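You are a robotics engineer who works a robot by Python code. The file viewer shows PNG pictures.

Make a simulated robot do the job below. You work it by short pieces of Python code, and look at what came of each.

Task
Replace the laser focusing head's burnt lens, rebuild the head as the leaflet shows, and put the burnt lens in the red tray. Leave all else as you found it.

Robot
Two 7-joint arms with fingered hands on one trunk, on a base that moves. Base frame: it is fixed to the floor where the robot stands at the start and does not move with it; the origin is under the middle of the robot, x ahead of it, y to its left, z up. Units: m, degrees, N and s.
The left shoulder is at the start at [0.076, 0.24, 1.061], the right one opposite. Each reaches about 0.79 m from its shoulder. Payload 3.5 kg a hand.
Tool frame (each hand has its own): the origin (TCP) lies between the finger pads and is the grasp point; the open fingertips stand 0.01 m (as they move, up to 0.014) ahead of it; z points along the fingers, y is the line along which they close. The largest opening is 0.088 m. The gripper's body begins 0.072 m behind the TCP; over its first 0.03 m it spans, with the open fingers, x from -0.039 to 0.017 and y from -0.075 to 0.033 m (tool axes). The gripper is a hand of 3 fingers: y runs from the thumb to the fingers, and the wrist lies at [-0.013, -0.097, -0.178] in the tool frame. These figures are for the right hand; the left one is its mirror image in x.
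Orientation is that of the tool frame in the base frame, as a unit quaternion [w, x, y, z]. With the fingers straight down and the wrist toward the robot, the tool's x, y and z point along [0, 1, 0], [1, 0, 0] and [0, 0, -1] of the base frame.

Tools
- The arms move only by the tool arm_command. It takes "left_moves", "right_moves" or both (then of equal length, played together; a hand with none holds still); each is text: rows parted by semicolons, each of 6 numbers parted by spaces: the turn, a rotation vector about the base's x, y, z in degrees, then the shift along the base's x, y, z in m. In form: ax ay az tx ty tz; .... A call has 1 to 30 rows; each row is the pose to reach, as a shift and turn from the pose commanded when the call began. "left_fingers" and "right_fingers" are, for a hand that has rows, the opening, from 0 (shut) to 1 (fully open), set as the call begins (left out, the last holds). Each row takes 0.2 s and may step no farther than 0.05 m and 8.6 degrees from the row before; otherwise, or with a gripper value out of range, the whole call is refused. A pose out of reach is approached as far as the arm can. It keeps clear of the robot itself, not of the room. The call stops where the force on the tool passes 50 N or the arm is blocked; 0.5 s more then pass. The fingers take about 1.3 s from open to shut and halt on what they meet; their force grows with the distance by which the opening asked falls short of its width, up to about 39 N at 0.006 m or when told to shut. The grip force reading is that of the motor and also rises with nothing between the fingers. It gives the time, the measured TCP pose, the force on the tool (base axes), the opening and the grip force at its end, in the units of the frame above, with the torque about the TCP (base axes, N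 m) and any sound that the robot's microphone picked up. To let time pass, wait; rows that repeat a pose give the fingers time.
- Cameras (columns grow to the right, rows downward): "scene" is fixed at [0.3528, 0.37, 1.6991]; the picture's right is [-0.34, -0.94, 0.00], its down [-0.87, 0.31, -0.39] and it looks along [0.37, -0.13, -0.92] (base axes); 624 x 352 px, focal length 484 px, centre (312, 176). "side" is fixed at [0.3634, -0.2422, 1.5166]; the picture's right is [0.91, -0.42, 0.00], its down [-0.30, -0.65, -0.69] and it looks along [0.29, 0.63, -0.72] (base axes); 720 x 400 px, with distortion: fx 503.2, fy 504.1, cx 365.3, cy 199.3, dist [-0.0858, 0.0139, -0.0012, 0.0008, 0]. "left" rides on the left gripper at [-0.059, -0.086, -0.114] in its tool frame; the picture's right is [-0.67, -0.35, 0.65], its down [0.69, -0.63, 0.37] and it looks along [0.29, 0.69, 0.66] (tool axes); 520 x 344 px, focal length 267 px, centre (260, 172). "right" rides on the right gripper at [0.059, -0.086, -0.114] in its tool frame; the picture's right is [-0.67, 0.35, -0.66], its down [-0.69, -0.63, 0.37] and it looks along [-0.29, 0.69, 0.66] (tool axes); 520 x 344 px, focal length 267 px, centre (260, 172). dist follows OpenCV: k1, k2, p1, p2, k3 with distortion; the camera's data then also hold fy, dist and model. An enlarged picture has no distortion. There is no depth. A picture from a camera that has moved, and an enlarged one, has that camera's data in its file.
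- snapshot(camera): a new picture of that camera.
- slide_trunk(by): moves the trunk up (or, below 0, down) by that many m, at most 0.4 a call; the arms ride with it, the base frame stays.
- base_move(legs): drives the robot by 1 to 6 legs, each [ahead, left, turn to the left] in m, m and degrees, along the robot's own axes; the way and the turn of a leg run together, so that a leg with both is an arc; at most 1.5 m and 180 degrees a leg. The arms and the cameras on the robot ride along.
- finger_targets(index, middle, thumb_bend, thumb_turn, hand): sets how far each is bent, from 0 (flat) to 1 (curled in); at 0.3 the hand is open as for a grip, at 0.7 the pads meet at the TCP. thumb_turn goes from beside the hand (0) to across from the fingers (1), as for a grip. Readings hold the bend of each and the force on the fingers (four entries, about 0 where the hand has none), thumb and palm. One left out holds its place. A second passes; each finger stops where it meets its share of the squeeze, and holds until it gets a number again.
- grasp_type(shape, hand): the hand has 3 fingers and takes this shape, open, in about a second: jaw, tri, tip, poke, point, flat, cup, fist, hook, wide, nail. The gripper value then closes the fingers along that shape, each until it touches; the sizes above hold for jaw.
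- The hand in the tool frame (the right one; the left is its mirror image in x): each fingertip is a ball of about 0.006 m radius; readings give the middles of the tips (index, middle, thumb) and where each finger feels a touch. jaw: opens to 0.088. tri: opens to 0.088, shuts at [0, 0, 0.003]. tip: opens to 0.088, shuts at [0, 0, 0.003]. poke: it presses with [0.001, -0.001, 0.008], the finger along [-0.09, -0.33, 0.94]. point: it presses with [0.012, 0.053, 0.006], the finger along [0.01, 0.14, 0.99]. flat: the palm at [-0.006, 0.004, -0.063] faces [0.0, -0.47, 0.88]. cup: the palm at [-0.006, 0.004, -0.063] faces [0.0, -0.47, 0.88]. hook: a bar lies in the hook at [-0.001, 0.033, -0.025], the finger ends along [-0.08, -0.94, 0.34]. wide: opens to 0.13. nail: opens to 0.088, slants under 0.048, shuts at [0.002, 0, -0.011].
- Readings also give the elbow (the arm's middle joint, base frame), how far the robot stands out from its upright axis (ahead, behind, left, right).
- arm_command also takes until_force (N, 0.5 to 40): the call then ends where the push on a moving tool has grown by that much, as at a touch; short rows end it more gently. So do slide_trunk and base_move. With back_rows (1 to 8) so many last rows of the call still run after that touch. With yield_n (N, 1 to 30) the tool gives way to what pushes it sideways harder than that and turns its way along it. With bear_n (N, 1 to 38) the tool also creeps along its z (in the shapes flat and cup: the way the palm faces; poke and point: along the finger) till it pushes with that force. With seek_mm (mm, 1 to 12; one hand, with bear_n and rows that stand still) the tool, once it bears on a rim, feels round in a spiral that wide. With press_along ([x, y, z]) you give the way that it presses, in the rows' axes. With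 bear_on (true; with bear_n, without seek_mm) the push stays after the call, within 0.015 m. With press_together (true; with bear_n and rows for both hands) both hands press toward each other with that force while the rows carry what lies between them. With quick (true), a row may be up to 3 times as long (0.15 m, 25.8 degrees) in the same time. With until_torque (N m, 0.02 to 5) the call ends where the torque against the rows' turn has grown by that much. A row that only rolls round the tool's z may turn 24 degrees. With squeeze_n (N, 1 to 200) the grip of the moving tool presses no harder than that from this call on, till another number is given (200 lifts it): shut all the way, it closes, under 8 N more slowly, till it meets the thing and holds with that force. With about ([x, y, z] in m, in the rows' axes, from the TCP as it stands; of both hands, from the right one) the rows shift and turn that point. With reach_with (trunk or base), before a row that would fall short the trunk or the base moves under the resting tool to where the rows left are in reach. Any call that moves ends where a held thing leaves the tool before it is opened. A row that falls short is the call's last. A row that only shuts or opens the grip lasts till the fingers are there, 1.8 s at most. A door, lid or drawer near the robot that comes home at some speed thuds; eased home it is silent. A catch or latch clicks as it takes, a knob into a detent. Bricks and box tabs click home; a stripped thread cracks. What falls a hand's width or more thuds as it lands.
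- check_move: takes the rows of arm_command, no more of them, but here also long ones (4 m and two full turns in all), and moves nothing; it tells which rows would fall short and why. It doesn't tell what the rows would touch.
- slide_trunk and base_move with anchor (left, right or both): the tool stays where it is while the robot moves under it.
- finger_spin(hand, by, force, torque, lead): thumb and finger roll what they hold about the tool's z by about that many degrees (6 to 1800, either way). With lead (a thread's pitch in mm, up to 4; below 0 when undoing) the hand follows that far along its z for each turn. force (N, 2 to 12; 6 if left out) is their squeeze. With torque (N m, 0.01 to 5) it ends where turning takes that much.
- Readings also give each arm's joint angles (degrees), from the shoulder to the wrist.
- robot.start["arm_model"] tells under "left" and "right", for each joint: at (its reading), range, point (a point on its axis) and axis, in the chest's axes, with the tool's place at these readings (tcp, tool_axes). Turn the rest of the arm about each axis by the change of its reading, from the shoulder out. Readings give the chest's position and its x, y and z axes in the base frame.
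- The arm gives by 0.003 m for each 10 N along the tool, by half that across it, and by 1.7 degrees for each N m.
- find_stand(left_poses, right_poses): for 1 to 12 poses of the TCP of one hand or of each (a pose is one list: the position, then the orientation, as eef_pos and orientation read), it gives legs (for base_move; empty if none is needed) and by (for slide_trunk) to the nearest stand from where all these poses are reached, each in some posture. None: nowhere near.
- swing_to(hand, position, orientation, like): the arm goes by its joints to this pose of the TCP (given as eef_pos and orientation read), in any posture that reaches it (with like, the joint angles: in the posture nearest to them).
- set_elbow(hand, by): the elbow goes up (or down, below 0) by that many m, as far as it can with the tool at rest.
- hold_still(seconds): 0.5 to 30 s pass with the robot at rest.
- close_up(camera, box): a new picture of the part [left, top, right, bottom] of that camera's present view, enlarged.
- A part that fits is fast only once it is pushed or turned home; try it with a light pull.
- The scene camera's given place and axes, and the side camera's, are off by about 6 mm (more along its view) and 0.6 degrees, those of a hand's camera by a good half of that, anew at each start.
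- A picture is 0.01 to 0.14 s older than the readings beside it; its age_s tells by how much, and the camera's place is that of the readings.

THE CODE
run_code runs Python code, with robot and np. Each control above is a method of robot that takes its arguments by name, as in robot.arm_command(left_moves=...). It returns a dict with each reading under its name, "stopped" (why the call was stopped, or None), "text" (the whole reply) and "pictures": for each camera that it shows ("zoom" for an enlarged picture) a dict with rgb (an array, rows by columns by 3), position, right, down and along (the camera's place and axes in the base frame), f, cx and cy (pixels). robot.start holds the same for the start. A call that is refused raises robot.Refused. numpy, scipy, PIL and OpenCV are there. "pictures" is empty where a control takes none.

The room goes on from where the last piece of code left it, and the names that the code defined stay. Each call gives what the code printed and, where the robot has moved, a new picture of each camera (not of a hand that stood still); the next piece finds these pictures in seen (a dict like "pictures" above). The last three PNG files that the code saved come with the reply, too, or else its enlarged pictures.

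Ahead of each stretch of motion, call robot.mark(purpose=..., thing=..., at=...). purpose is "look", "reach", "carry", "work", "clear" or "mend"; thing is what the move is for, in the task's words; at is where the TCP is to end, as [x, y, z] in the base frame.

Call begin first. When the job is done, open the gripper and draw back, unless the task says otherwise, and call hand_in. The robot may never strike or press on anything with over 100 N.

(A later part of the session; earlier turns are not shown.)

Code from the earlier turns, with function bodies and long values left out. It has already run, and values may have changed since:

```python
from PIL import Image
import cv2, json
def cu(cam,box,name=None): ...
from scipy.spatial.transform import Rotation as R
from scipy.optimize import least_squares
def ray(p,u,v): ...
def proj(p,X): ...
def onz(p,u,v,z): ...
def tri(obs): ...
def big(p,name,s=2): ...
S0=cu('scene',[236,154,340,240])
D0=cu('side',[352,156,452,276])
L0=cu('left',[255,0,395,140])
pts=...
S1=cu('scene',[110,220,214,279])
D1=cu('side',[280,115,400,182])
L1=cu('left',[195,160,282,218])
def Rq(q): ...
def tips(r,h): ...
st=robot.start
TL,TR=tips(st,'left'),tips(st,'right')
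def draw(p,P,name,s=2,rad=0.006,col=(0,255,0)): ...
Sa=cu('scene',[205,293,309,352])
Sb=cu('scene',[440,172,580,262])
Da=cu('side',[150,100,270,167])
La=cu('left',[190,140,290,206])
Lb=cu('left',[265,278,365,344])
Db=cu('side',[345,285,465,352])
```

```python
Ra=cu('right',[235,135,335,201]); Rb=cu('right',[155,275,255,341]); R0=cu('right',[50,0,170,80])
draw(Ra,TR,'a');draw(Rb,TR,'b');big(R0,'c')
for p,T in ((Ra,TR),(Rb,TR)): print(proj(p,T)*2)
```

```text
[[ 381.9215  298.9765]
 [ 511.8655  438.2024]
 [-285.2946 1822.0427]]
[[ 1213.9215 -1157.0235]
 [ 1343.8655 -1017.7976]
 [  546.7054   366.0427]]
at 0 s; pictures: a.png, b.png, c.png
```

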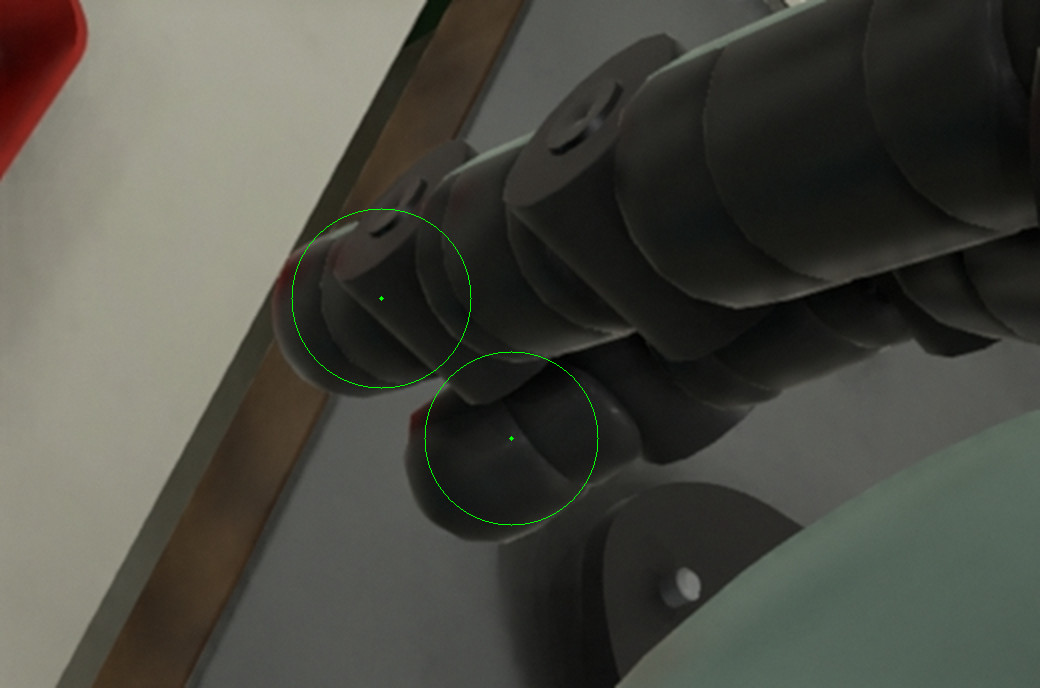

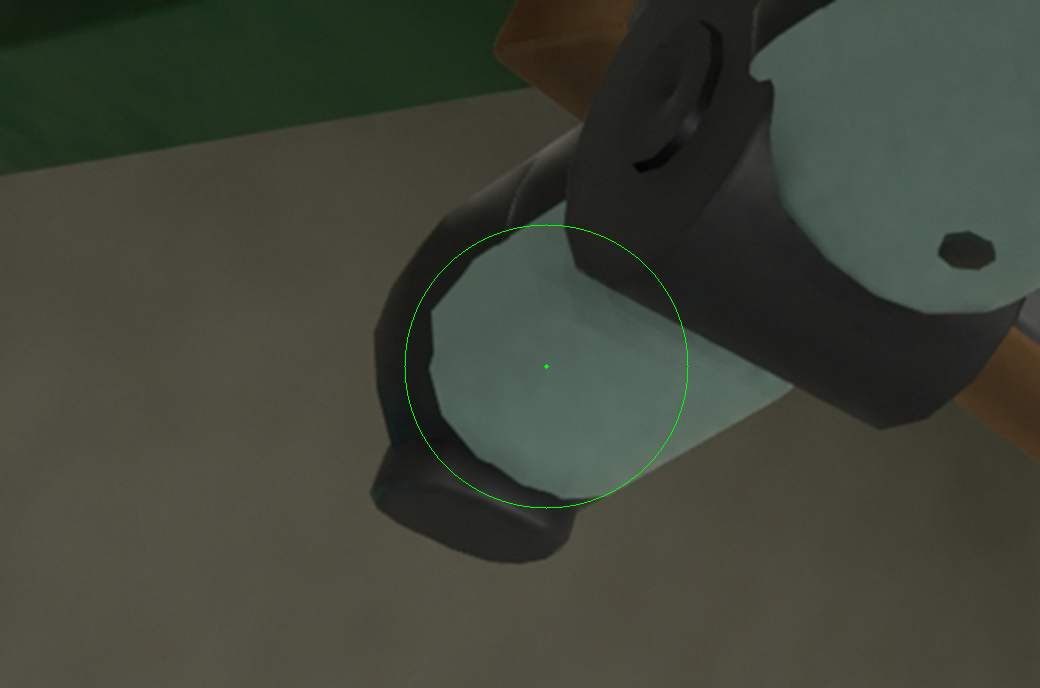

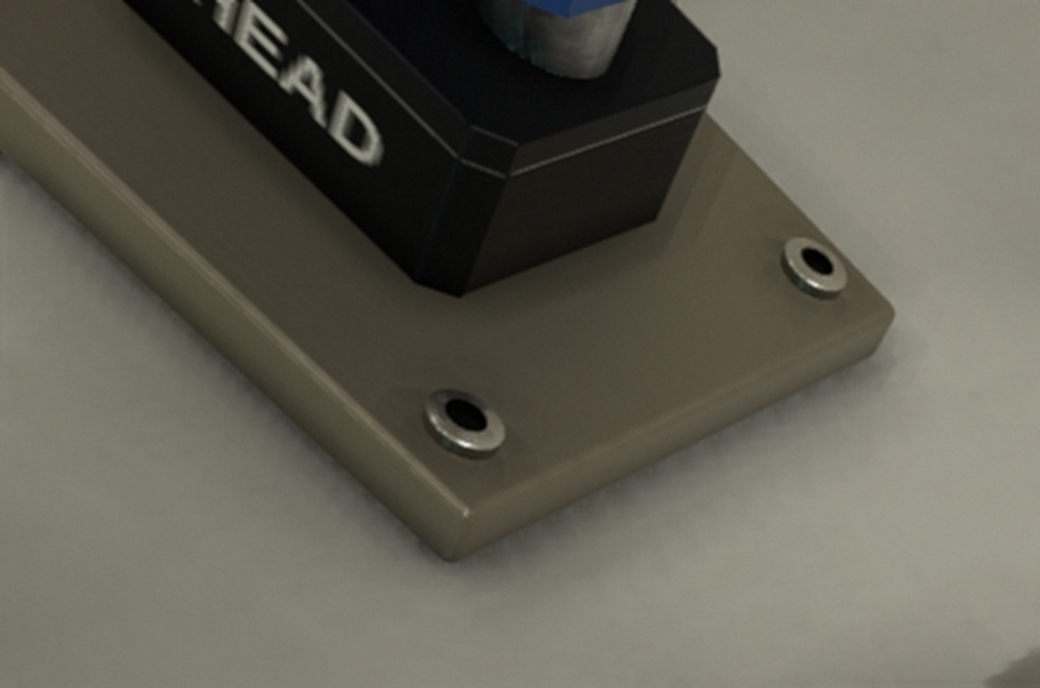

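```python
CAMS=['scene','side','left','right']
COR={c:np.zeros(6) for c in CAMS}
def corr(p,cam,c=None):
    c=COR[cam] if c is None else c
    M=np.stack([p['right'],p['down'],p['along']],1)
    U,_,Vt=np.linalg.svd(M);M=U@Vt
    M2=M@R.from_rotvec(c[3:]).as_matrix()
    q=dict(p);q['position']=np.array(p['position'])+M@c[:3];q['right'],q['down'],q['along']=M2.T
    return q
OBS=[] # cam,pic,point(name or xyz),uv,sigma in m
def ob(cam,p,pt,u,v,sig=0.0004,s=2): OBS.append((cam,{k:x for k,x in p.items() if k!='rgb'},pt,np.array([u,v])/s,sig))
for k,(s,d,l) in pts.items():
    for cam,p,q in (('scene',S0,s),('side',D0,d),('left',L0,l)):
        if q: ob(cam,p,k,*q,sig=0.0005 if cam!='left' else 0.0008)
ob('right',R0,'scrFR',465,414,0.0007);ob('right',R0,'scrBR',816,261,0.0007)
ob('scene',S1,'new',576,348);ob('side',D1,'new',708,377);ob('left',L1,'new',482,382,0.0015)
ob('left',La,TL[0],610,308,0.0007);ob('left',La,TL[1],487,452,0.0007);ob('left',Lb,TL[2],480,375,0.0008)
ob('right',Ra,TR[0],361,309,0.0007);ob('right',Ra,TR[1],491,455,0.0007);ob('right',Rb,TR[2],525,362,0.0008)
ob('side',Da,TL[0],1072,470,0.001);ob('side',Da,TL[2],326,648,0.001)
ob('side',Db,TR[0],588,495,0.001);ob('side',Db,TR[1],657,610,0.001)
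ob('scene',Sa,TL[0],660,400,0.002);ob('scene',Sb,TR[0],298,203,0.0012);ob('scene',Sb,TR[2],550,630,0.0012)
PT={}
def bundle(verbose=True,extra=None):
    names=sorted({o[2] for o in OBS if isinstance(o[2],str)})
    for n in names:
        if n not in PT: PT[n]=tri([(corr(o[1],o[0]),*o[3]) for o in OBS if isinstance(o[2],str) and o[2]==n])[0]
    x0=np.concatenate([COR[c] for c in CAMS]+[PT[n] for n in names])
    def f(x,det=False):
        C={c:x[6*i:6*i+6] for i,c in enumerate(CAMS)};P={n:x[24+3*i:27+3*i] for i,n in enumerate(names)}
        r=[];D=[]
        for cam,p,pt,uv,sig in OBS:
            q=corr(p,cam,C[cam]);X=P[pt] if isinstance(pt,str) else pt
            e=(proj(q,X)-uv)/q['f']*((X-q['position'])@q['along']);r+=list(e/sig);D.append((cam,pt if isinstance(pt,str) else 'tip',np.round(e*1000,1)))
        for c in CAMS:
            k=1 if c in('scene','side') else 0.55
            r+=list(C[c]/(k*np.array([.004,.004,.007,.007,.007,.007])))
        zs=[P[n][2] for n in names if n.startswith('scr')];r+=list((np.array(zs)-np.mean(zs))/0.0002)
        r.append((P['studL'][2]-P['studR'][2])/0.0002)
        m=np.mean([P[n] for n in names if n.startswith('scr')],0)
        r+=list(((P['studL']+P['studR'])/2-m)[:2]/0.0003)
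        if extra: r+=list(extra(P))
        return (D,C,P) if det else np.array(r)
    s=least_squares(f,x0,x_scale=0.001)
    D,C,P=f(s.x,True);COR.update(C);PT.update(P)
    sd=np.sqrt(np.diag(np.linalg.inv(s.jac.T@s.jac)))
    if verbose:
        print('cost',s.cost,len(s.fun));print([d for d in D if np.abs(d[2]).max()>0.8])
        for c in CAMS: print(c,C[c][:3]*1000,np.degrees(C[c][3:]))
        for i,n in enumerate(names): print(n,P[n],sd[24+3*i:27+3*i]*1000)
bundle()
def yawq(a):
    r=R.from_euler('z',a,degrees=True)*Rq([0,0.70710678,0.70710678,0]);x,y,z,w=r.as_quat();return [w,x,y,z]
for P,a in (([0.68,0.35,0.80],0),([0.68,0.26,0.98],0),([0.67,0.575,0.79],0),([0.67,0.575,0.79],25),([0.68,0.09,0.80],0),([0.58,0.55,0.79],0),([0.58,0.2,0.79],0)):
    r=robot.find_stand(left_poses=[P+yawq(a)]);print(P,a,r['text'][:200])
```

```text
cost 13.77569588897603 105
[('scene', 'tip', array([ 1. , -0.8]))]
scene [ 4.1216  0.3127 -7.0707] [ 0.1418  0.5173 -0.2776]
side [-2.9402  4.5124 -7.7474] [-0.1267  0.1723  0.5206]
left [-0.1735 -2.9844 -1.1999] [0.1166 0.0887 0.2978]
right [ 1.1187 -0.7902 -1.4856] [-0.0015  0.0504  0.0091]
new [0.6672 0.5562 0.7941] [1.5716 1.7592 2.2782]
nozzle [0.6783 0.2894 0.9221] [1.0581 0.8015 1.1779]
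scrBL [0.7164 0.3646 0.7944] [1.3472 1.0366 1.4675]
scrBR [0.7181 0.2156 0.7945] [1.2772 0.8325 1.4637]
scrFL [0.6379 0.3633 0.7944] [1.0944 0.9492 1.465 ]
scrFR [0.6402 0.2147 0.7944] [1.0038 0.7208 1.454 ]
studL [0.6776 0.3338 0.9118] [1.1202 0.8816 1.1231]
studR [0.679  0.2455 0.9118] [1.0655 0.7506 1.1206]
[0.68, 0.35, 0.8] 0 legs: [[0.075, 0.0, 0.0]]
by: 0.0
[0.68, 0.26, 0.98] 0 legs: [[0.075, 0.0, 0.0]]
by: 0.0
[0.67, 0.575, 0.79] 0 legs: [[0.075, 0.075, 0.0]]
by: -0.1
[0.67, 0.575, 0.79] 25 legs: [[0.075, 0.075, 0.0]]
by: -0.1
[0.68, 0.09, 0.8] 0 legs: [[0.075, 0.0, 0.0]]
by: 0.0
[0.58, 0.55, 0.79] 0 legs: [[0.075, 0.0, 0.0]]
by: 0.0
[0.58, 0.2, 0.79] 0 legs: []
by: 0.0
at 0 s; pictures: scene, side
```

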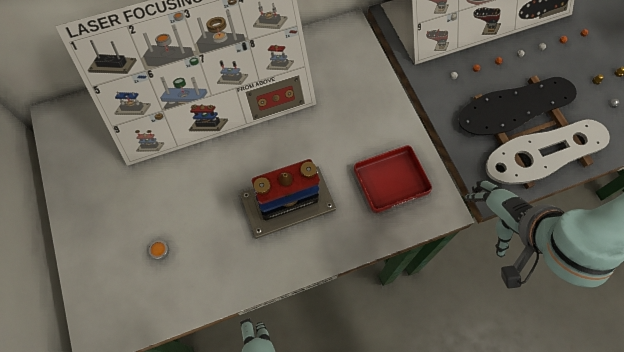

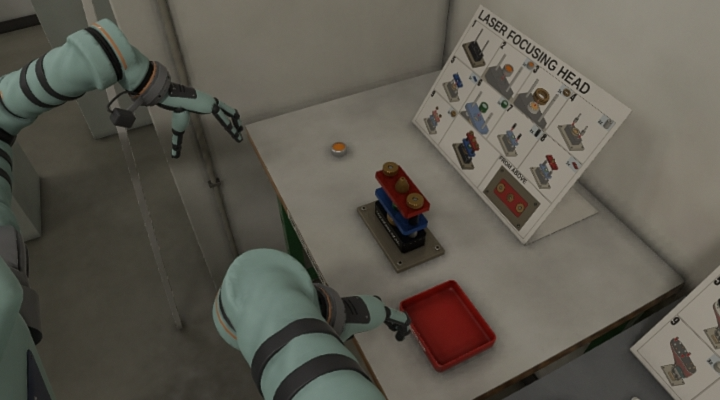

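```python
SC=corr(st['pictures']['scene'],'scene');SD=corr(st['pictures']['side'],'side')
print('table FL corner (side zoom)',onz(corr(Da,'side'),1148/2,313/2,0.782))
print('table FR corner',onz(corr(Sb,'scene'),345/2,394/2,0.782))
for n,uv in dict(BL=(31,105),BR=(362,10),FR=(473,222),front=(140,350),left=(72,350),leafL=(128,165),leafR=(316,104)).items(): print(n,onz(SC,*uv,0.782))
for n,uv in dict(t1=(354,163),t2=(410,146),t3=(433,187),t4=(375,211)).items(): print(n,onz(SC,*uv,0.81))
for n,uv in dict(wallfoot=(240,270),post=(180,328),panel=(140,170),panel2=(95,135)).items(): print(n,onz(SD,*uv,0.0))
s0,d0,l0,r0=corr(S0,'scene'),corr(D0,'side'),corr(L0,'left'),corr(R0,'right')
a=cu('side',[0,0,360,400],'a'); big(a,'a')
# heights on a vertical line
def hz(p,xy,u,v):
    o,d=ray(p,u/2,v/2);t=((np.array(xy)-o[:2])@d[:2])/(d[:2]@d[:2]);X=o+t*d;return X
c,_=tri([(s0,412/2,397/2),(d0,543/2,119/2)]);print('red top FL',c,_)
c,_=tri([(s0,874/2,228/2),(d0,735/2,378/2)]);print('red top FR',c,_)
print('red top FR2',tri([(s0,885/2,208/2),(d0,755/2,386/2)]))
for n,uv in dict(redbot=(733,405),bluetop=(725,495),bluebot=(724,519),blktop=(719,572),blkbot=(716,639)).items(): print(n,hz(d0,c[:2],*uv))
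```

```text
table FL corner (side zoom) [0.501  0.7376 0.782 ]
table FR corner [ 0.5116 -0.0477  0.782 ]
BL [1.0837 0.7483 0.782 ]
BR [ 1.0883 -0.0405  0.782 ]
FR [ 0.5132 -0.0455  0.782 ]
front [0.5007 0.6302 0.782 ]
left [0.542  0.7444 0.782 ]
leafL [0.8687 0.5773 0.782 ]
leafR [0.8761 0.1565 0.782 ]
t1 [0.703  0.1379 0.81  ]
t2 [0.7   0.014 0.81 ]
t3 [0.6008 0.0087 0.81  ]
t4 [0.5933 0.1377 0.81  ]
wallfoot [0.397  0.9468 0.    ]
post [0.1412 0.7965 0.    ]
panel [0.128  1.6814 0.    ]
panel2 [-0.0469  2.0474  0.    ]
red top FL [0.6521 0.3426 0.8978] [0.0005, 0.0005]
red top FR [0.6541 0.2351 0.8996] [0.0003, 0.0003]
red top FR2 (array([0.6578, 0.2311, 0.899 ]), [0.0004, 0.0004])
redbot [0.6539 0.2352 0.8892]
bluetop [0.6536 0.2353 0.854 ]
bluebot [0.6538 0.2352 0.8443]
blktop [0.6536 0.2353 0.8222]
blkbot [0.6541 0.235  0.7932]
at 0 s; pictures: a.png
```

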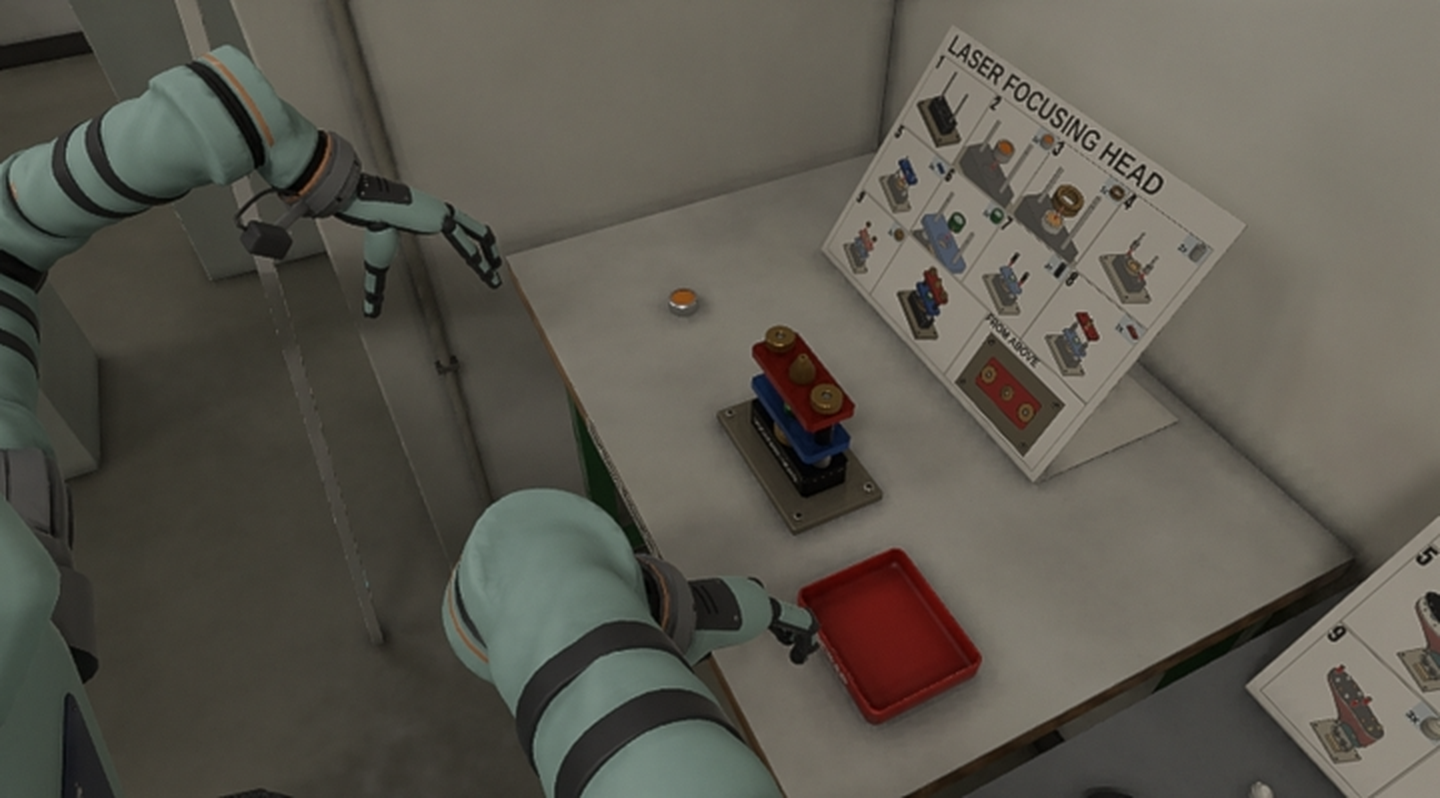

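```python
def rowstr(rows): return '; '.join(' '.join('%.5f'%v for v in r) for r in rows)
cur=np.array(st['left_eef_pos'])
W=[(0.678,0.334,0.96),(0.678,0.334,0.91),(0.575,0.39,0.93),(0.575,0.39,0.79),(0.575,0.19,0.79),(0.679,0.2455,0.96),(0.678,0.29,0.83),(0.72,0.455,0.79),(0.667,0.556,0.79),(0.58,0.56,0.79),(0.65,0.075,0.80)]
for b in ((0.12,0.03),(0.15,0.03),(0.18,0.03)):
    rows=[[0,0,0,*(np.array(w)-np.array([*b,0])-cur)] for w in W]
    r=robot.check_move(left_moves=rowstr(rows));print(b,r['text'])
for name,sh in (('a',(-0.1,-0.25,0)),('b',(-0.15,-0.3,-0.03))):
    r=robot.check_move(right_moves=rowstr([[0,0,0,*sh]]));print(sh,r['text'])
print(onz(SD,130,398,0.3),onz(SD,130,398,0.15))
# arm model
AM=st['arm_model']
def fk(h,q,chest=None):
    m=AM[h];T=np.eye(4);P=[]
    for i in range(7):
        a=np.array(m['axis'][i]);a/=np.linalg.norm(a);p=np.array(m['point'][i])
        Rm=R.from_rotvec(a*np.radians(q[i]-m['at'][i])).as_matrix();A=np.eye(4);A[:3,:3]=Rm;A[:3,3]=p-Rm@p
        P.append(T[:3,:3]@p+T[:3,3]);T=T@A
    return T[:3,:3]@np.array(m['tcp'])+T[:3,3],T[:3,:3]@np.array(m['tool_axes']).T,P
```

```text
(0.12, 0.03) left hand would fall short: row 11 (row 11: the arm would meet the other arm; short by 0.014 m and 0.0 degrees; the last pose is in reach with the trunk moved by 0.05 m; with reach_with the robot looks for a place from which the rows are in reach)
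left fingertips at the last pose, as now bent (base frame): [[0.576, 0.038, 0.799], [0.577, 0.052, 0.798], [0.477, 0.043, 0.8]]
(0.15, 0.03) left hand would fall short: row 11 (row 11: the arm would meet the other arm; short by 0.012 m and 0.0 degrees; the last pose is in reach with the trunk moved by 0.05 m; with reach_with the robot looks for a place from which the rows are in reach)
left fingertips at the last pose, as now bent (base frame): [[0.546, 0.038, 0.799], [0.547, 0.052, 0.798], [0.447, 0.043, 0.8]]
(0.18, 0.03) left hand would fall short: row 5 (row 5: joint 1, 2 at its end (1 is at the shoulder); short by 0.029 m and 0.0 degrees; another posture of the arm reaches the last pose; with reach_with the robot looks for a place from which the rows are in reach)
left fingertips at the last pose, as now bent (base frame): [[0.516, 0.038, 0.799], [0.517, 0.052, 0.798], [0.417, 0.043, 0.8]]
(-0.1, -0.25, 0) right hand would fall short: row 1 (row 1: joint 4 at its end (1 is at the shoulder); short by 0.112 m and 0.0 degrees; the last pose is in reach with the trunk moved by -0.1 m; with reach_with the robot looks for a place from which the rows are in reach)
right fingertips at the last pose, as now bent (base frame): [[0.421, -0.228, 0.963], [0.422, -0.242, 0.962], [0.322, -0.233, 0.964]]
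(-0.15, -0.3, -0.03) right hand would fall short: row 1 (row 1: joint 4 at its end (1 is at the shoulder); short by 0.192 m and 0.0 degrees; the last pose is in reach with the trunk moved by -0.15 m; with reach_with the robot looks for a place from which the rows are in reach)
right fingertips at the last pose, as now bent (base frame): [[0.371, -0.278, 0.933], [0.372, -0.292, 0.932], [0.272, -0.283, 0.934]]
[0.0258 0.4436 0.3   ] [-0.015   0.5288  0.15  ]
at 0 s; pictures: scene, side
```

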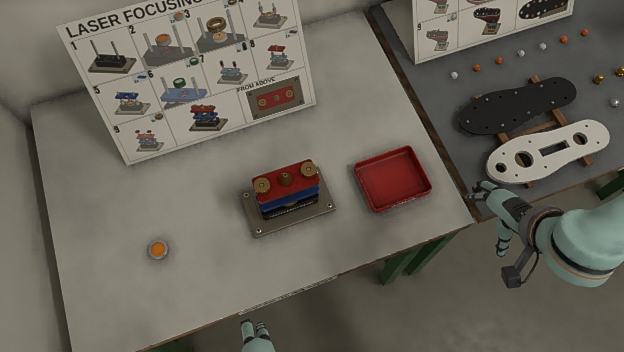

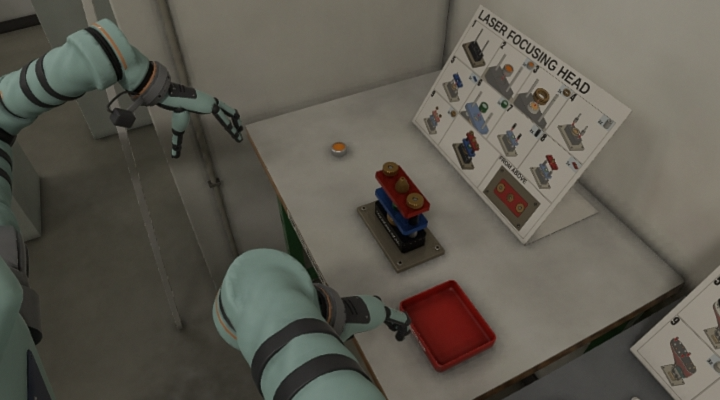

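```python
for sh in ((0,-0.2,0),(0.0,-0.25,0),(-0.03,-0.18,0),(-0.02,-0.2,0.0),(0,-0.16,0)):
    r=robot.check_move(right_moves=rowstr([[0,0,0,*sh]]));print(sh,r['text'][:220])
a=cu('scene',[380,0,624,200],'a')
print(onz(SC,416,63,0.8),onz(SC,573,13,0.8),onz(SC,495,165,0.83))
```

```text
(0, -0.2, 0) every row is in reach
right fingertips at the last pose, as now bent (base frame): [[0.521, -0.178, 0.963], [0.522, -0.192, 0.962], [0.422, -0.183, 0.964]]
(0.0, -0.25, 0) every row is in reach
right fingertips at the last pose, as now bent (base frame): [[0.521, -0.228, 0.963], [0.522, -0.242, 0.962], [0.422, -0.233, 0.964]]
(-0.03, -0.18, 0) every row is in reach
right fingertips at the last pose, as now bent (base frame): [[0.491, -0.158, 0.963], [0.492, -0.172, 0.962], [0.392, -0.163, 0.964]]
(-0.02, -0.2, 0.0) every row is in reach
right fingertips at the last pose, as now bent (base frame): [[0.501, -0.178, 0.963], [0.502, -0.192, 0.962], [0.402, -0.183, 0.964]]
(0, -0.16, 0) every row is in reach
right fingertips at the last pose, as now bent (base frame): [[0.521, -0.138, 0.963], [0.522, -0.152, 0.962], [0.422, -0.143, 0.964]]
[ 0.8913 -0.0902  0.8   ] [ 0.8974 -0.5064  0.8   ] [ 0.5963 -0.1207  0.83  ]
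at 0 s; pictures: scene, side, a.png
```

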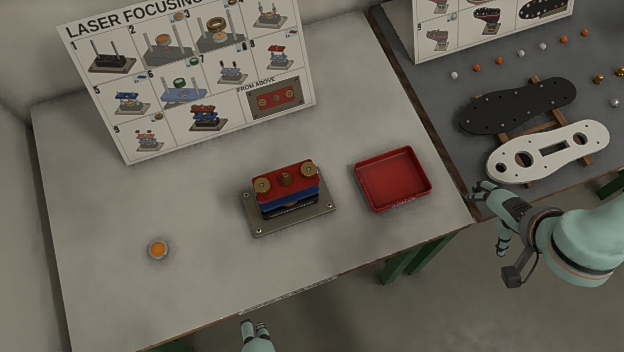

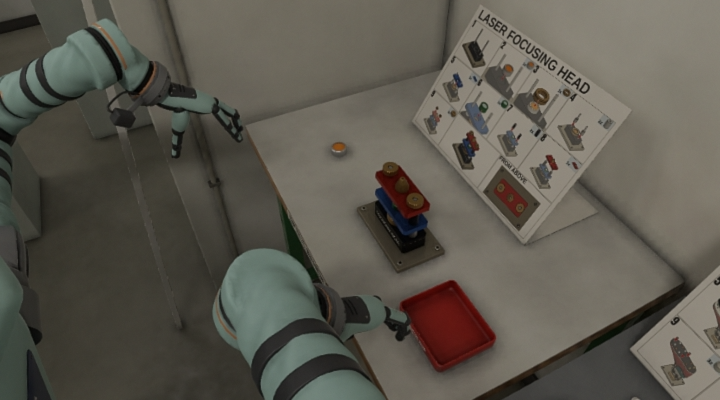

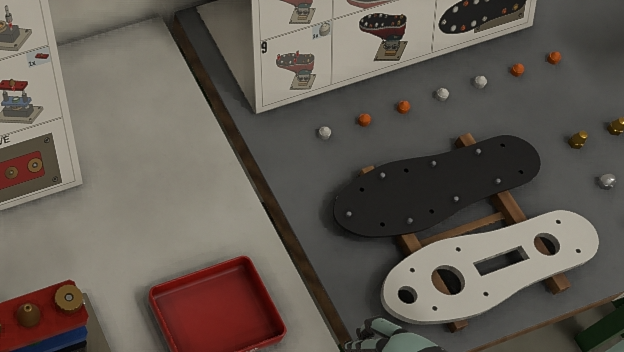

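```python
LAST=st
LOG=[]
def rep(r,h='left'):
    global LAST
    LAST=r;LOG.append({k:v for k,v in r.items() if k!='pictures'})
    e=(Rq(r[h+'_orientation'])*Rq(yawq(0)).inv()).as_rotvec(degrees=True)
    print('t',r['time_s'],'stop:',r['stopped'],'pos',r[h+'_eef_pos'],'rot',np.round(e,1),'F',r[h+'_ft_force'],'M',r[h+'_moment'],'open',r[h+'_opening'],'grip',r[h+'_grasp_force'],'ff',r[h+'_finger forces'])
    print('   tips',r[h+'_fingertips'],'elbow',r[h+'_elbow'])
    known=set(st.keys())
    ex=[l for l in r['text'].split('\n') if l.split(':')[0] not in known and l.strip()]
    if ex: print('   >>',' | '.join(ex))
    return r
robot.mark(purpose='reach',thing='left thumb nut of the focusing head',at=[0.513,0.437,1.013])
r=rep(robot.base_move(legs=[[0.125,0.03,0]]));print(r['text'])
```

```text
t 1.9 stop: None pos [0.5097, 0.4362, 1.0121] rot [-0.1  0.1  0. ] F [-0.7, 0.0, 0.2] M [0.01, -0.03, -0.04] open 0.0877 grip 0.1 ff [0.0, 0.0, 0.0, 0.1, 0.0, 0.0]
   tips [[-0.0048, 0.0491, 0.0017], [0.009, 0.0497, 0.0036], [-0.0005, -0.0495, 0.0012]] elbow [0.1852, 0.5733, 1.059]
time_s: 1.9
left_eef_pos: [0.5097, 0.4362, 1.0121]
left_orientation: [0.0, 0.707, 0.707, -0.001]
left_ft_force: [-0.7, 0.0, 0.2]
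left_moment: [0.01, -0.03, -0.04]
left_opening: 0.0877
left_grasp_force: 0.1
left_shape: jaw
left_bend: [0.3, 0.3, 0.3, 0.97]
left_finger forces: [0.0, 0.0, 0.0, 0.1, 0.0, 0.0]
left_fingertips: [[-0.0048, 0.0491, 0.0017], [0.009, 0.0497, 0.0036], [-0.0005, -0.0495, 0.0012]]
left_joint angles: [-17.1, 84.7, 61.4, 129.1, 119.7, -101.4, 63.0]
left_elbow: [0.1852, 0.5733, 1.059]
right_eef_pos: [0.5976, 0.0481, 0.9639]
right_orientation: [0.0, 0.706, 0.708, -0.001]
right_ft_force: [0.0, 0.1, 0.3]
right_moment: [-0.02, 0.03, -0.01]
right_opening: 0.0875
right_grasp_force: 0.2
right_shape: jaw
right_bend: [0.3, 0.3, 0.3, 0.97]
right_finger forces: [0.0, 0.0, 0.1, 0.0, 0.0, 0.0]
right_fingertips: [[0.005, 0.0493, 0.0014], [-0.009, 0.0502, 0.0023], [-0.0001, -0.0503, 0.0009]]
right_joint angles: [128.0, 41.6, -90.8, 115.7, -133.3, 94.4, -103.4]
right_elbow: [0.4935, -0.2453, 1.2177]
trunk travel left (down, up): [-0.15, 0.305]
robot x, y, heading: [0.1241, 0.0255, 0.3]
stands out: [0.537, 0.258, 0.608, 0.335]
chest position: [0.172, 0.0321, 1.0659]
chest axes: [[0.9696, 0.0012, -0.2447], [-0.0016, 1.0, -0.0014], [0.2447, 0.0018, 0.9696]]
at 2 s; pictures: scene, right, left, side
```

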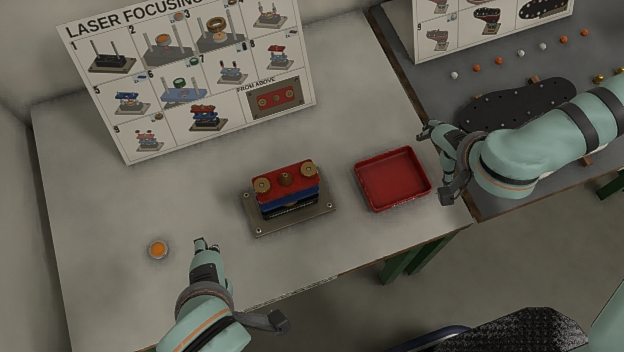

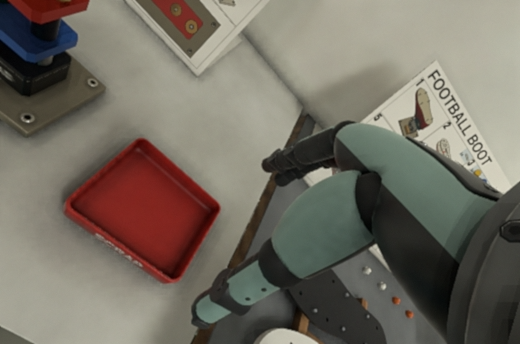

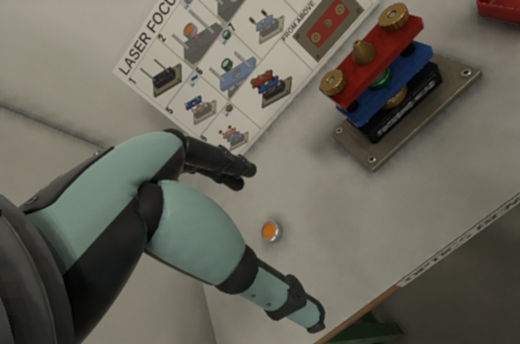

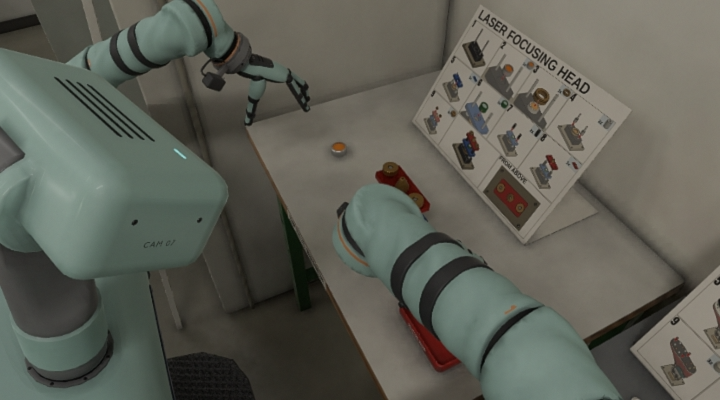

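```python
for h in ('left','right'):
    for rr in (st,r):
        p=rr['pictures'][h];Rt=Rq(rr[h+'_orientation'])
        print(h,p['position'],Rt.inv().apply(p['position']-np.array(rr[h+'_eef_pos'])),p['right'],p['down'],p['along'])
    print('  moved',r['pictures'][h]['position']-st['pictures'][h]['position'],np.array(r[h+'_eef_pos'])-st[h+'_eef_pos'])
L2=cu('left',[290,0,500,180]);L3=cu('left',[228,203,315,261]);R2=cu('right',[0,0,150,145])
draw(corr(L2,'left'),list(PT.values()),'a',rad=0.003);draw(corr(L3,'left'),[PT['new']],'b',rad=0.013);draw(corr(R2,'right'),list(PT.values()),'c',rad=0.003)
```

```text
left [0.3017 0.347  1.1271] [-0.0605 -0.0865 -0.1144] [-0.3478 -0.6707 -0.6551] [-0.6297  0.6848 -0.3669] [ 0.6946  0.2849 -0.6605]
Traceback (most recent call last):
  File "code15", line 4, in <module>
    p=rr['pictures'][h];Rt=Rq(rr[h+'_orientation'])
      ~~~~~~~~~~~~~~^^^
KeyError: 'left'
at 2 s; pictures: none, as the robot has not moved
```

```python
print(seen.keys())
for h in ('left','right'):
    for rr,pp in ((st,st['pictures']),(r,seen)):
        p=pp[h];Rt=Rq(rr[h+'_orientation'])
        print(h,p['position'],Rt.inv().apply(p['position']-np.array(rr[h+'_eef_pos'])),p['right'],p['down'],p['along'])
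    print('  moved',seen[h]['position']-st['pictures'][h]['position'],np.array(r[h+'_eef_pos'])-st[h+'_eef_pos'])
L2=cu('left',[290,0,500,180]);L3=cu('left',[228,203,315,261]);R2=cu('right',[0,0,150,145])
print(L2['position'],L3['position'],R2['position'])
draw(corr(L2,'left'),list(PT.values()),'a',rad=0.003);draw(corr(L3,'left'),[PT['new']],'b',rad=0.013);draw(corr(R2,'right'),list(PT.values()),'c',rad=0.003)
```

```text
dict_keys(['scene', 'right', 'left', 'side'])
left [0.3017 0.347  1.1271] [-0.0605 -0.0865 -0.1144] [-0.3478 -0.6707 -0.6551] [-0.6297  0.6848 -0.3669] [ 0.6946  0.2849 -0.6605]
left [0.4259 0.377  1.1263] [-0.0594 -0.084  -0.114 ] [-0.3495 -0.6708 -0.6542] [-0.6301  0.685  -0.3658] [ 0.6934  0.2845 -0.662 ]
  moved [ 0.1242  0.03   -0.0008] [ 0.1214  0.0288 -0.0006]
right [0.3864 0.0765 1.0772] [ 0.059  -0.0852 -0.1132] [ 0.3497 -0.6695  0.6553] [-0.6304 -0.6856 -0.364 ] [ 0.693  -0.2858 -0.6619]
right [0.5119 0.1051 1.0773] [ 0.0571 -0.0857 -0.1134] [ 0.3512 -0.6682  0.6558] [-0.6279 -0.6877 -0.3645] [ 0.6945 -0.2838 -0.6611]
  moved [0.1255 0.0286 0.0001] [ 0.1262  0.0308 -0.0001]
[0.4259 0.377  1.1263] [0.4259 0.377  1.1263] [0.5119 0.1051 1.0773]
at 2 s; pictures: a.png, b.png, c.png
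```

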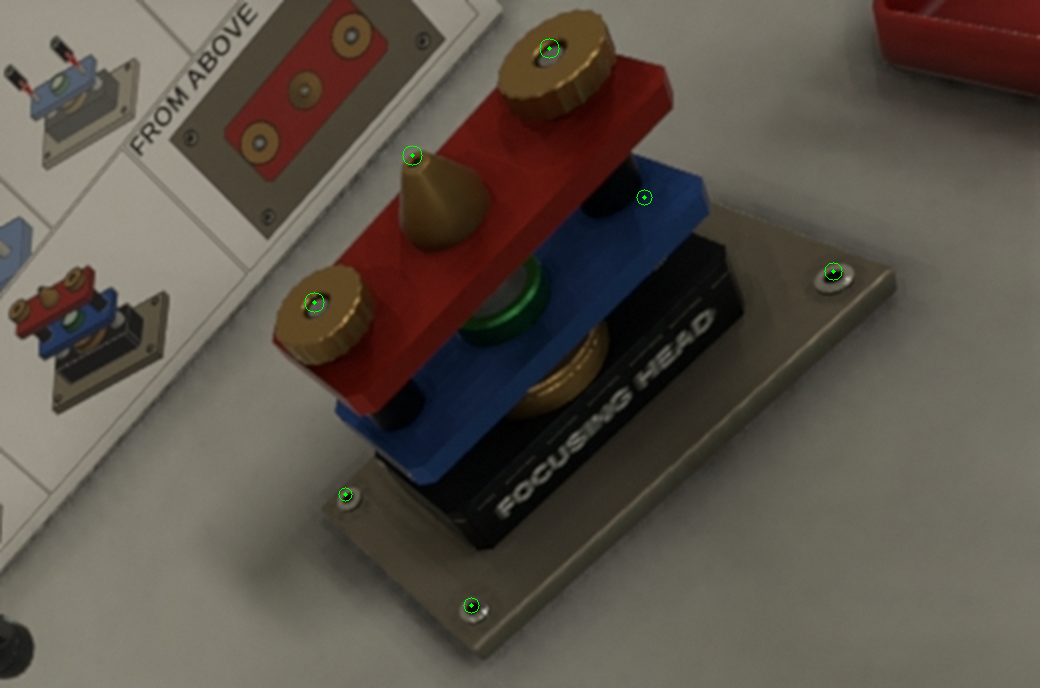

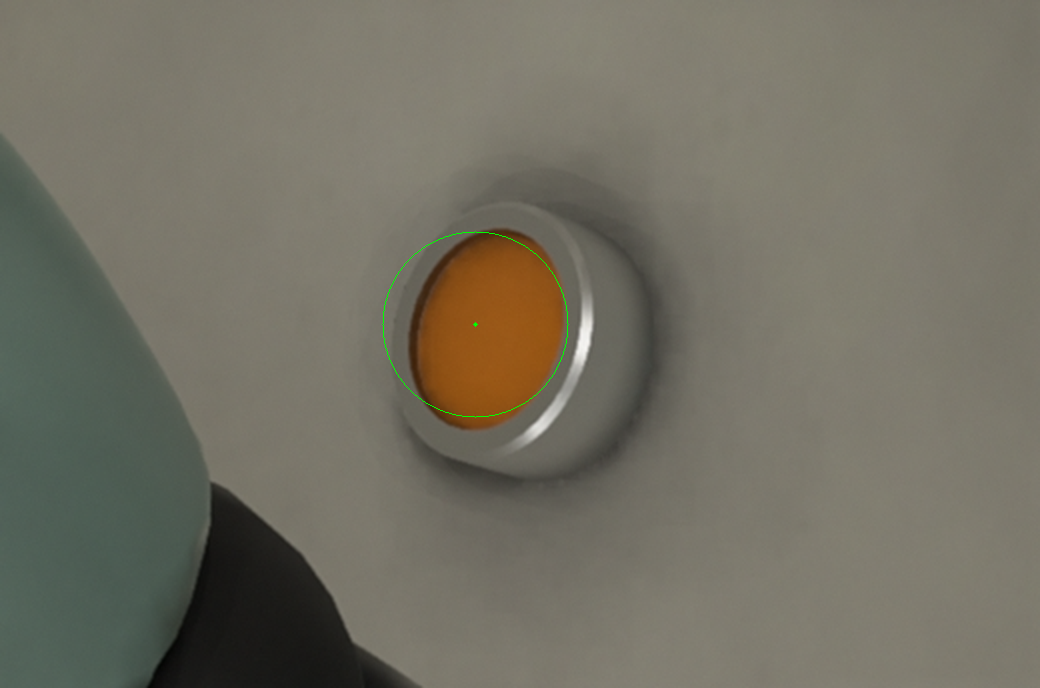

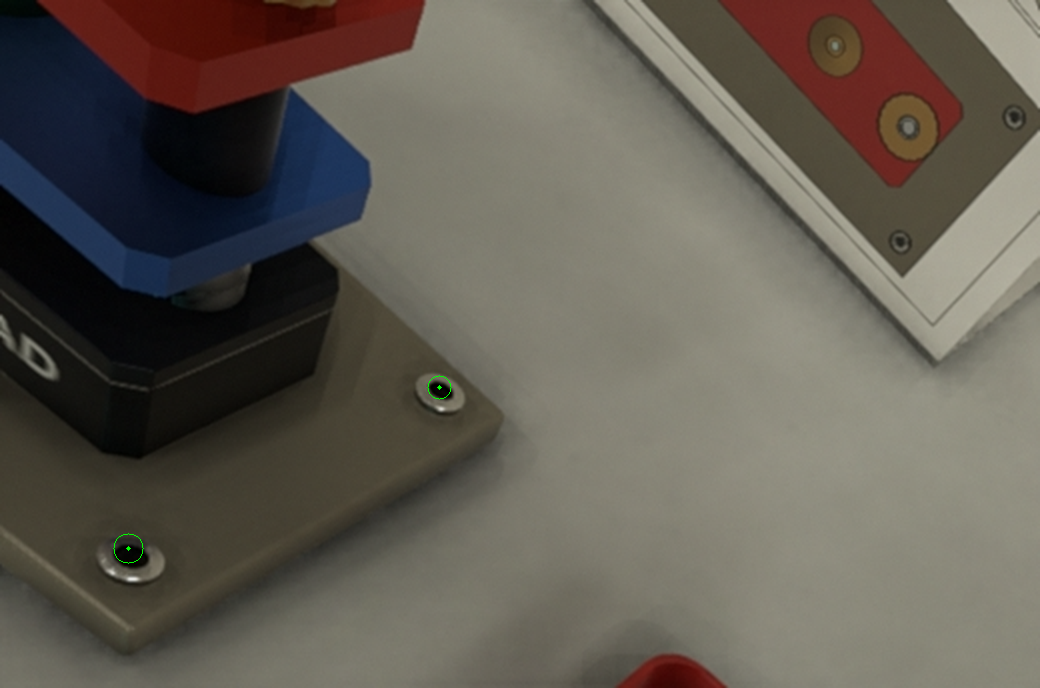

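```python
for k,uv in dict(studL=(315,307),studR=(549,55),nozzle=(415,159),scrFL=(474,607),scrFR=(835,274),scrBL=(348,495)).items(): ob('left',L2,k,*uv,sig=0.0009)
ob('left',L3,'new',486,329,0.0008);ob('right',R2,'scrFR',131,554,0.0008);ob('right',R2,'scrBR',441,389,0.0008)
bundle()
EST=np.array([0.5115,0.4363,1.0123]);YAW=0.0
def path(P0,wps,step=0.04,rad=0.03,ease=True,nmin=1,last=None):
    P=[np.array(P0,float)]+[np.array(w,float) for w in wps]
    Q=[P[0]]
    for i in range(1,len(P)-1):
        a,b,c=P[i-1],P[i],P[i+1];la,lc=np.linalg.norm(b-a),np.linalg.norm(c-b)
        rr=rad[i-1] if np.ndim(rad) else rad
        p=b+(a-b)/la*min(rr,la/2 if i>1 else la);q=b+(c-b)/lc*min(rr,lc/2 if i<len(P)-2 else lc)
        Q+=[(1-t)**2*p+2*t*(1-t)*b+t*t*q for t in np.linspace(0,1,12)]
    Q.append(P[-1]);Q=np.array(Q);s=np.r_[0,np.cumsum(np.linalg.norm(np.diff(Q,axis=0),axis=1))];L=s[-1]
    n=max(nmin,int(np.ceil(L*(1.45 if ease else 1)/step)));t=np.arange(1,n+1)/n
    u=(0.9*(3*t**2-2*t**3)+0.1*t) if ease else t
    return np.stack([np.interp(u*L,s,Q[:,k]) for k in range(3)],1),u
def meas(r):
    m=[np.array(r['left_eef_pos'])]
    p=r.get('pictures',{}).get('left')
    if p is not None: m.append(p['position']-Rq(r['left_orientation']).apply([-0.0593,-0.0857,-0.1138]))
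    return np.mean(m,0)
def go(wps,fingers=None,step=0.04,rad=0.03,ease=True,nmin=1,yaw=None,hold=0,gain=0.3,right=None,rot=None,**kw):
    global EST,YAW
    P,u=path(EST,wps,step,rad,ease,nmin)
    rv=np.zeros(3) if rot is None else np.array(rot,float)
    if yaw is not None: rv=rv+np.array([0,0,yaw-YAW])
    rows=[[*(rv*k),*(p-EST)] for p,k in zip(P,u)];rows+=[rows[-1]]*hold
    if fingers is not None: kw['left_fingers']=float(fingers)
    if right is not None: kw['right_moves']=rowstr([[0,0,0,*(np.array(right)*k)] for k in u]+[[0,0,0,*right]]*hold)
    r=rep(robot.arm_command(left_moves=rowstr(rows),**kw))
    if yaw is not None: YAW=yaw
    m=meas(r);T=P[-1]
    if r['stopped'] or 'bear_n' in kw or np.linalg.norm(m-T)>0.004:
        lat=np.linalg.norm((m-T)[:2])<0.0025 and 'seek_mm' not in kw
        EST=np.array([*(T[:2] if lat else m[:2]),m[2]])
    else: EST=T+gain*(m-T)
    print('   target',T,'meas-target mm',np.round((m-T)*1000,1),'EST',EST)
    return r
SL,SR=PT['studL'].copy(),PT['studR'].copy()
robot.mark(purpose='reach',thing='left thumb nut of the focusing head',at=[SL[0],SL[1],0.91])
r=rep(robot.grasp_type(shape='tip',hand='left'))
r=go([[SL[0]-0.02,SL[1]+0.012,0.975],[SL[0],SL[1],0.945]],fingers=0.52,right=(-0.02,-0.22,0))
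```

```text
cost 18.79521157616731 123
[('left', 'scrFR', array([0.9, 0. ])), ('left', 'scrBR', array([-0.6,  0.9])), ('side', 'tip', array([-0.5,  1. ])), ('scene', 'tip', array([ 0.7, -1.1])), ('scene', 'tip', array([ 1. , -0.5])), ('left', 'studL', array([ 0.3, -0.9])), ('left', 'studR', array([ 0.2, -1.1]))]
scene [ 3.6473  0.3497 -6.2225] [ 0.1043  0.5524 -0.3705]
side [-2.0905  3.5487 -7.0743] [-0.214   0.088   0.5153]
left [-0.3608 -3.5493 -1.4824] [0.0118 0.1382 0.312 ]
right [ 1.2569 -1.1582 -1.9809] [-0.1015 -0.0261  0.0057]
new [0.6662 0.556  0.7934] [1.2849 1.3734 2.0079]
nozzle [0.6778 0.2895 0.9217] [0.8673 0.6492 1.0797]
scrBL [0.7156 0.3646 0.7941] [1.0693 0.8109 1.3027]
scrBR [0.7177 0.2157 0.7942] [1.0197 0.709  1.3004]
scrFL [0.6371 0.3632 0.7941] [0.8653 0.7533 1.2979]
scrFR [0.6397 0.2147 0.7941] [0.7843 0.6247 1.2867]
studL [0.677  0.3339 0.9113] [0.8856 0.692  1.0186]
studR [0.6785 0.2457 0.9113] [0.8452 0.6261 1.0168]
t 2.8 stop: None pos [0.51, 0.4365, 1.0117] rot [-0.1  0.1  0. ] F [1.1, 0.4, -0.4] M [0.02, -0.01, 0.03] open 0.0881 grip 0.2 ff [0.1, 0.1, 0.0, 0.0, 0.1, 0.0]
   tips [[0.0003, 0.0484, 0.0025], [0.0079, -0.0028, -0.0381], [-0.0005, -0.0495, 0.0012]] elbow [0.1852, 0.5733, 1.059]
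t 5.7 stop: None pos [0.6755, 0.3337, 0.946] rot [0.  0.2 0. ] F [0.0, -0.3, 0.1] M [0.01, 0.0, 0.0] open 0.0459 grip 0.1 ff [0.0, 0.0, 0.0, 0.1, 0.1, 0.0]
   tips [[0.0001, 0.0284, 0.003], [0.0078, -0.0032, -0.0388], [0.0002, -0.03, 0.0027]] elbow [0.3416, 0.4746, 1.2339]
   >> left joints allow a turn about the tool's z of: [70.0, -60.0] | right joints allow a turn about the tool's z of: [340.0, -40.0]
   target [0.677  0.3339 0.945 ] meas-target mm [-1.5 -0.2  1. ] EST [0.6765 0.3338 0.9453]
at 6 s; pictures: scene, right, left, side
```

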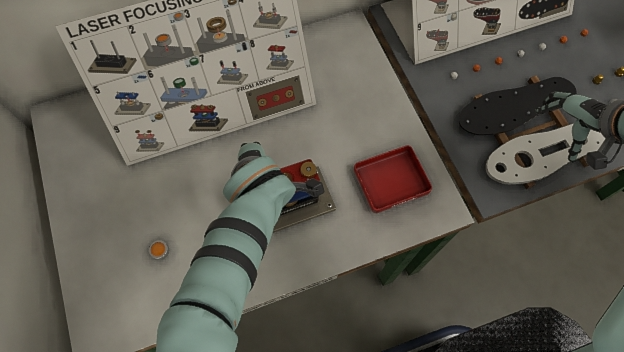

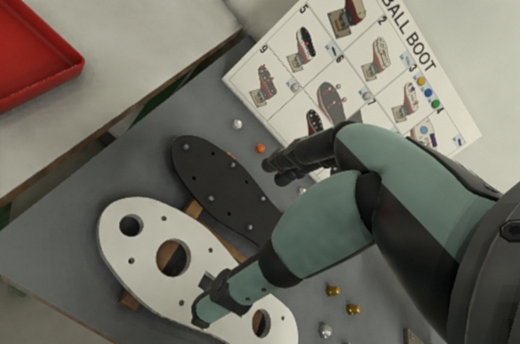

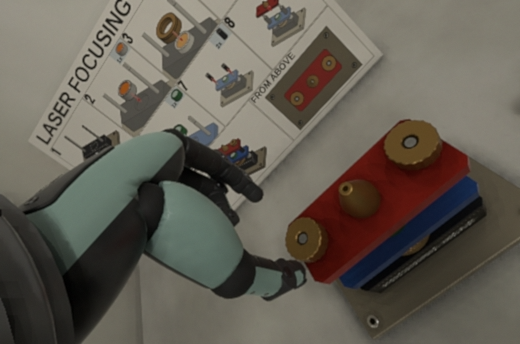

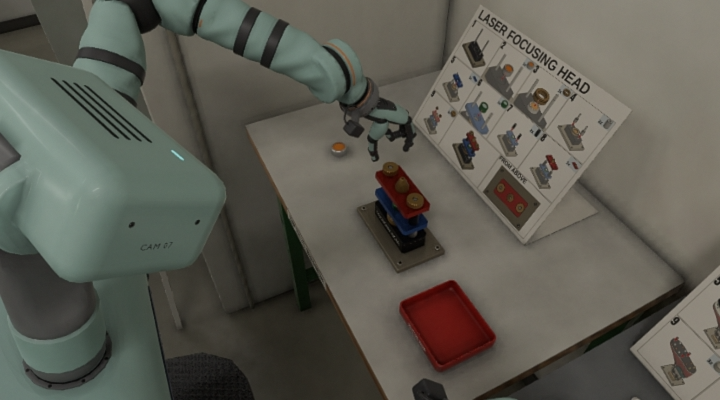

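```python
def rawproj(cam,X):
    p=robot.snapshot(camera=cam)['pictures'][cam]
    return proj(corr(p,cam),X)
def zoom(cam,X,w):
    u,v=rawproj(cam,X);H,Wd=dict(scene=(352,624),side=(400,720),left=(344,520),right=(344,520))[cam]
    h=w*H/Wd;l=min(max(0,u-w/2),Wd-w);t=min(max(0,v-h/2),H-h)
    return cu(cam,[int(l),int(t),int(l+w),int(t+h)])
def circ(C,rad,n=48,ax=None):
    a=np.linspace(0,2*np.pi,n);P=np.c_[np.cos(a),np.sin(a),0*a]*rad
    return np.array(C)+(P if ax is None else ax.apply(P))
def over(p,cam,name,balls=(),curves=(),s=2,gain=1.0):
    q=corr(p,cam)
    im=np.array(Image.fromarray(p['rgb']).resize((p['rgb'].shape[1]*s,p['rgb'].shape[0]*s),Image.LANCZOS))
    if gain!=1: im=(255*(im/255.)**(1/gain)).astype(np.uint8)
    for X,rad in balls:
        u=proj(q,X)*s-0.5;d=(X-q['position'])@q['along']
        if d>0 and np.all(np.abs(u)<1e4):
            cv2.circle(im,(int(u[0]*16),int(u[1]*16)),max(16,int(16*rad*q['f']*s/d)),(0,255,0),1,cv2.LINE_AA,4);cv2.circle(im,(int(u[0]),int(u[1])),1,(0,255,0),-1)
    for C in curves:
        cv2.polylines(im,[np.int32((proj(q,C)*s-0.5)*16)],False,(0,255,255),1,cv2.LINE_AA,4)
    Image.fromarray(im).save(name+'.png');return q
def etips(): return EST+Rq(LAST['left_orientation']).apply(np.array(LAST['left_fingertips']))
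T=etips();B=[(T[0],0.006),(T[2],0.006),(SL,0.003),(SR,0.003),(PT['nozzle'],0.002),(PT['scrFL'],0.002)]
CV=[circ([*s[:2],z],0.0143) for s in (SL,SR) for z in (0.9125,0.9025)]
L4=cu('left',[230,160,420,300]);L5=cu('left',[330,90,520,340]);D4=zoom('side',SL+[0,0,0.015],120)
over(L4,'left','a',B,CV);over(L5,'left','b',B,CV);over(D4,'side','c',B,CV)
print(L4['position']-Rq(LAST['left_orientation']).apply([-0.0593,-0.0857,-0.1138]))
```

```text
[0.677  0.3356 0.948 ]
at 6 s; pictures: a.png, b.png, c.png
```

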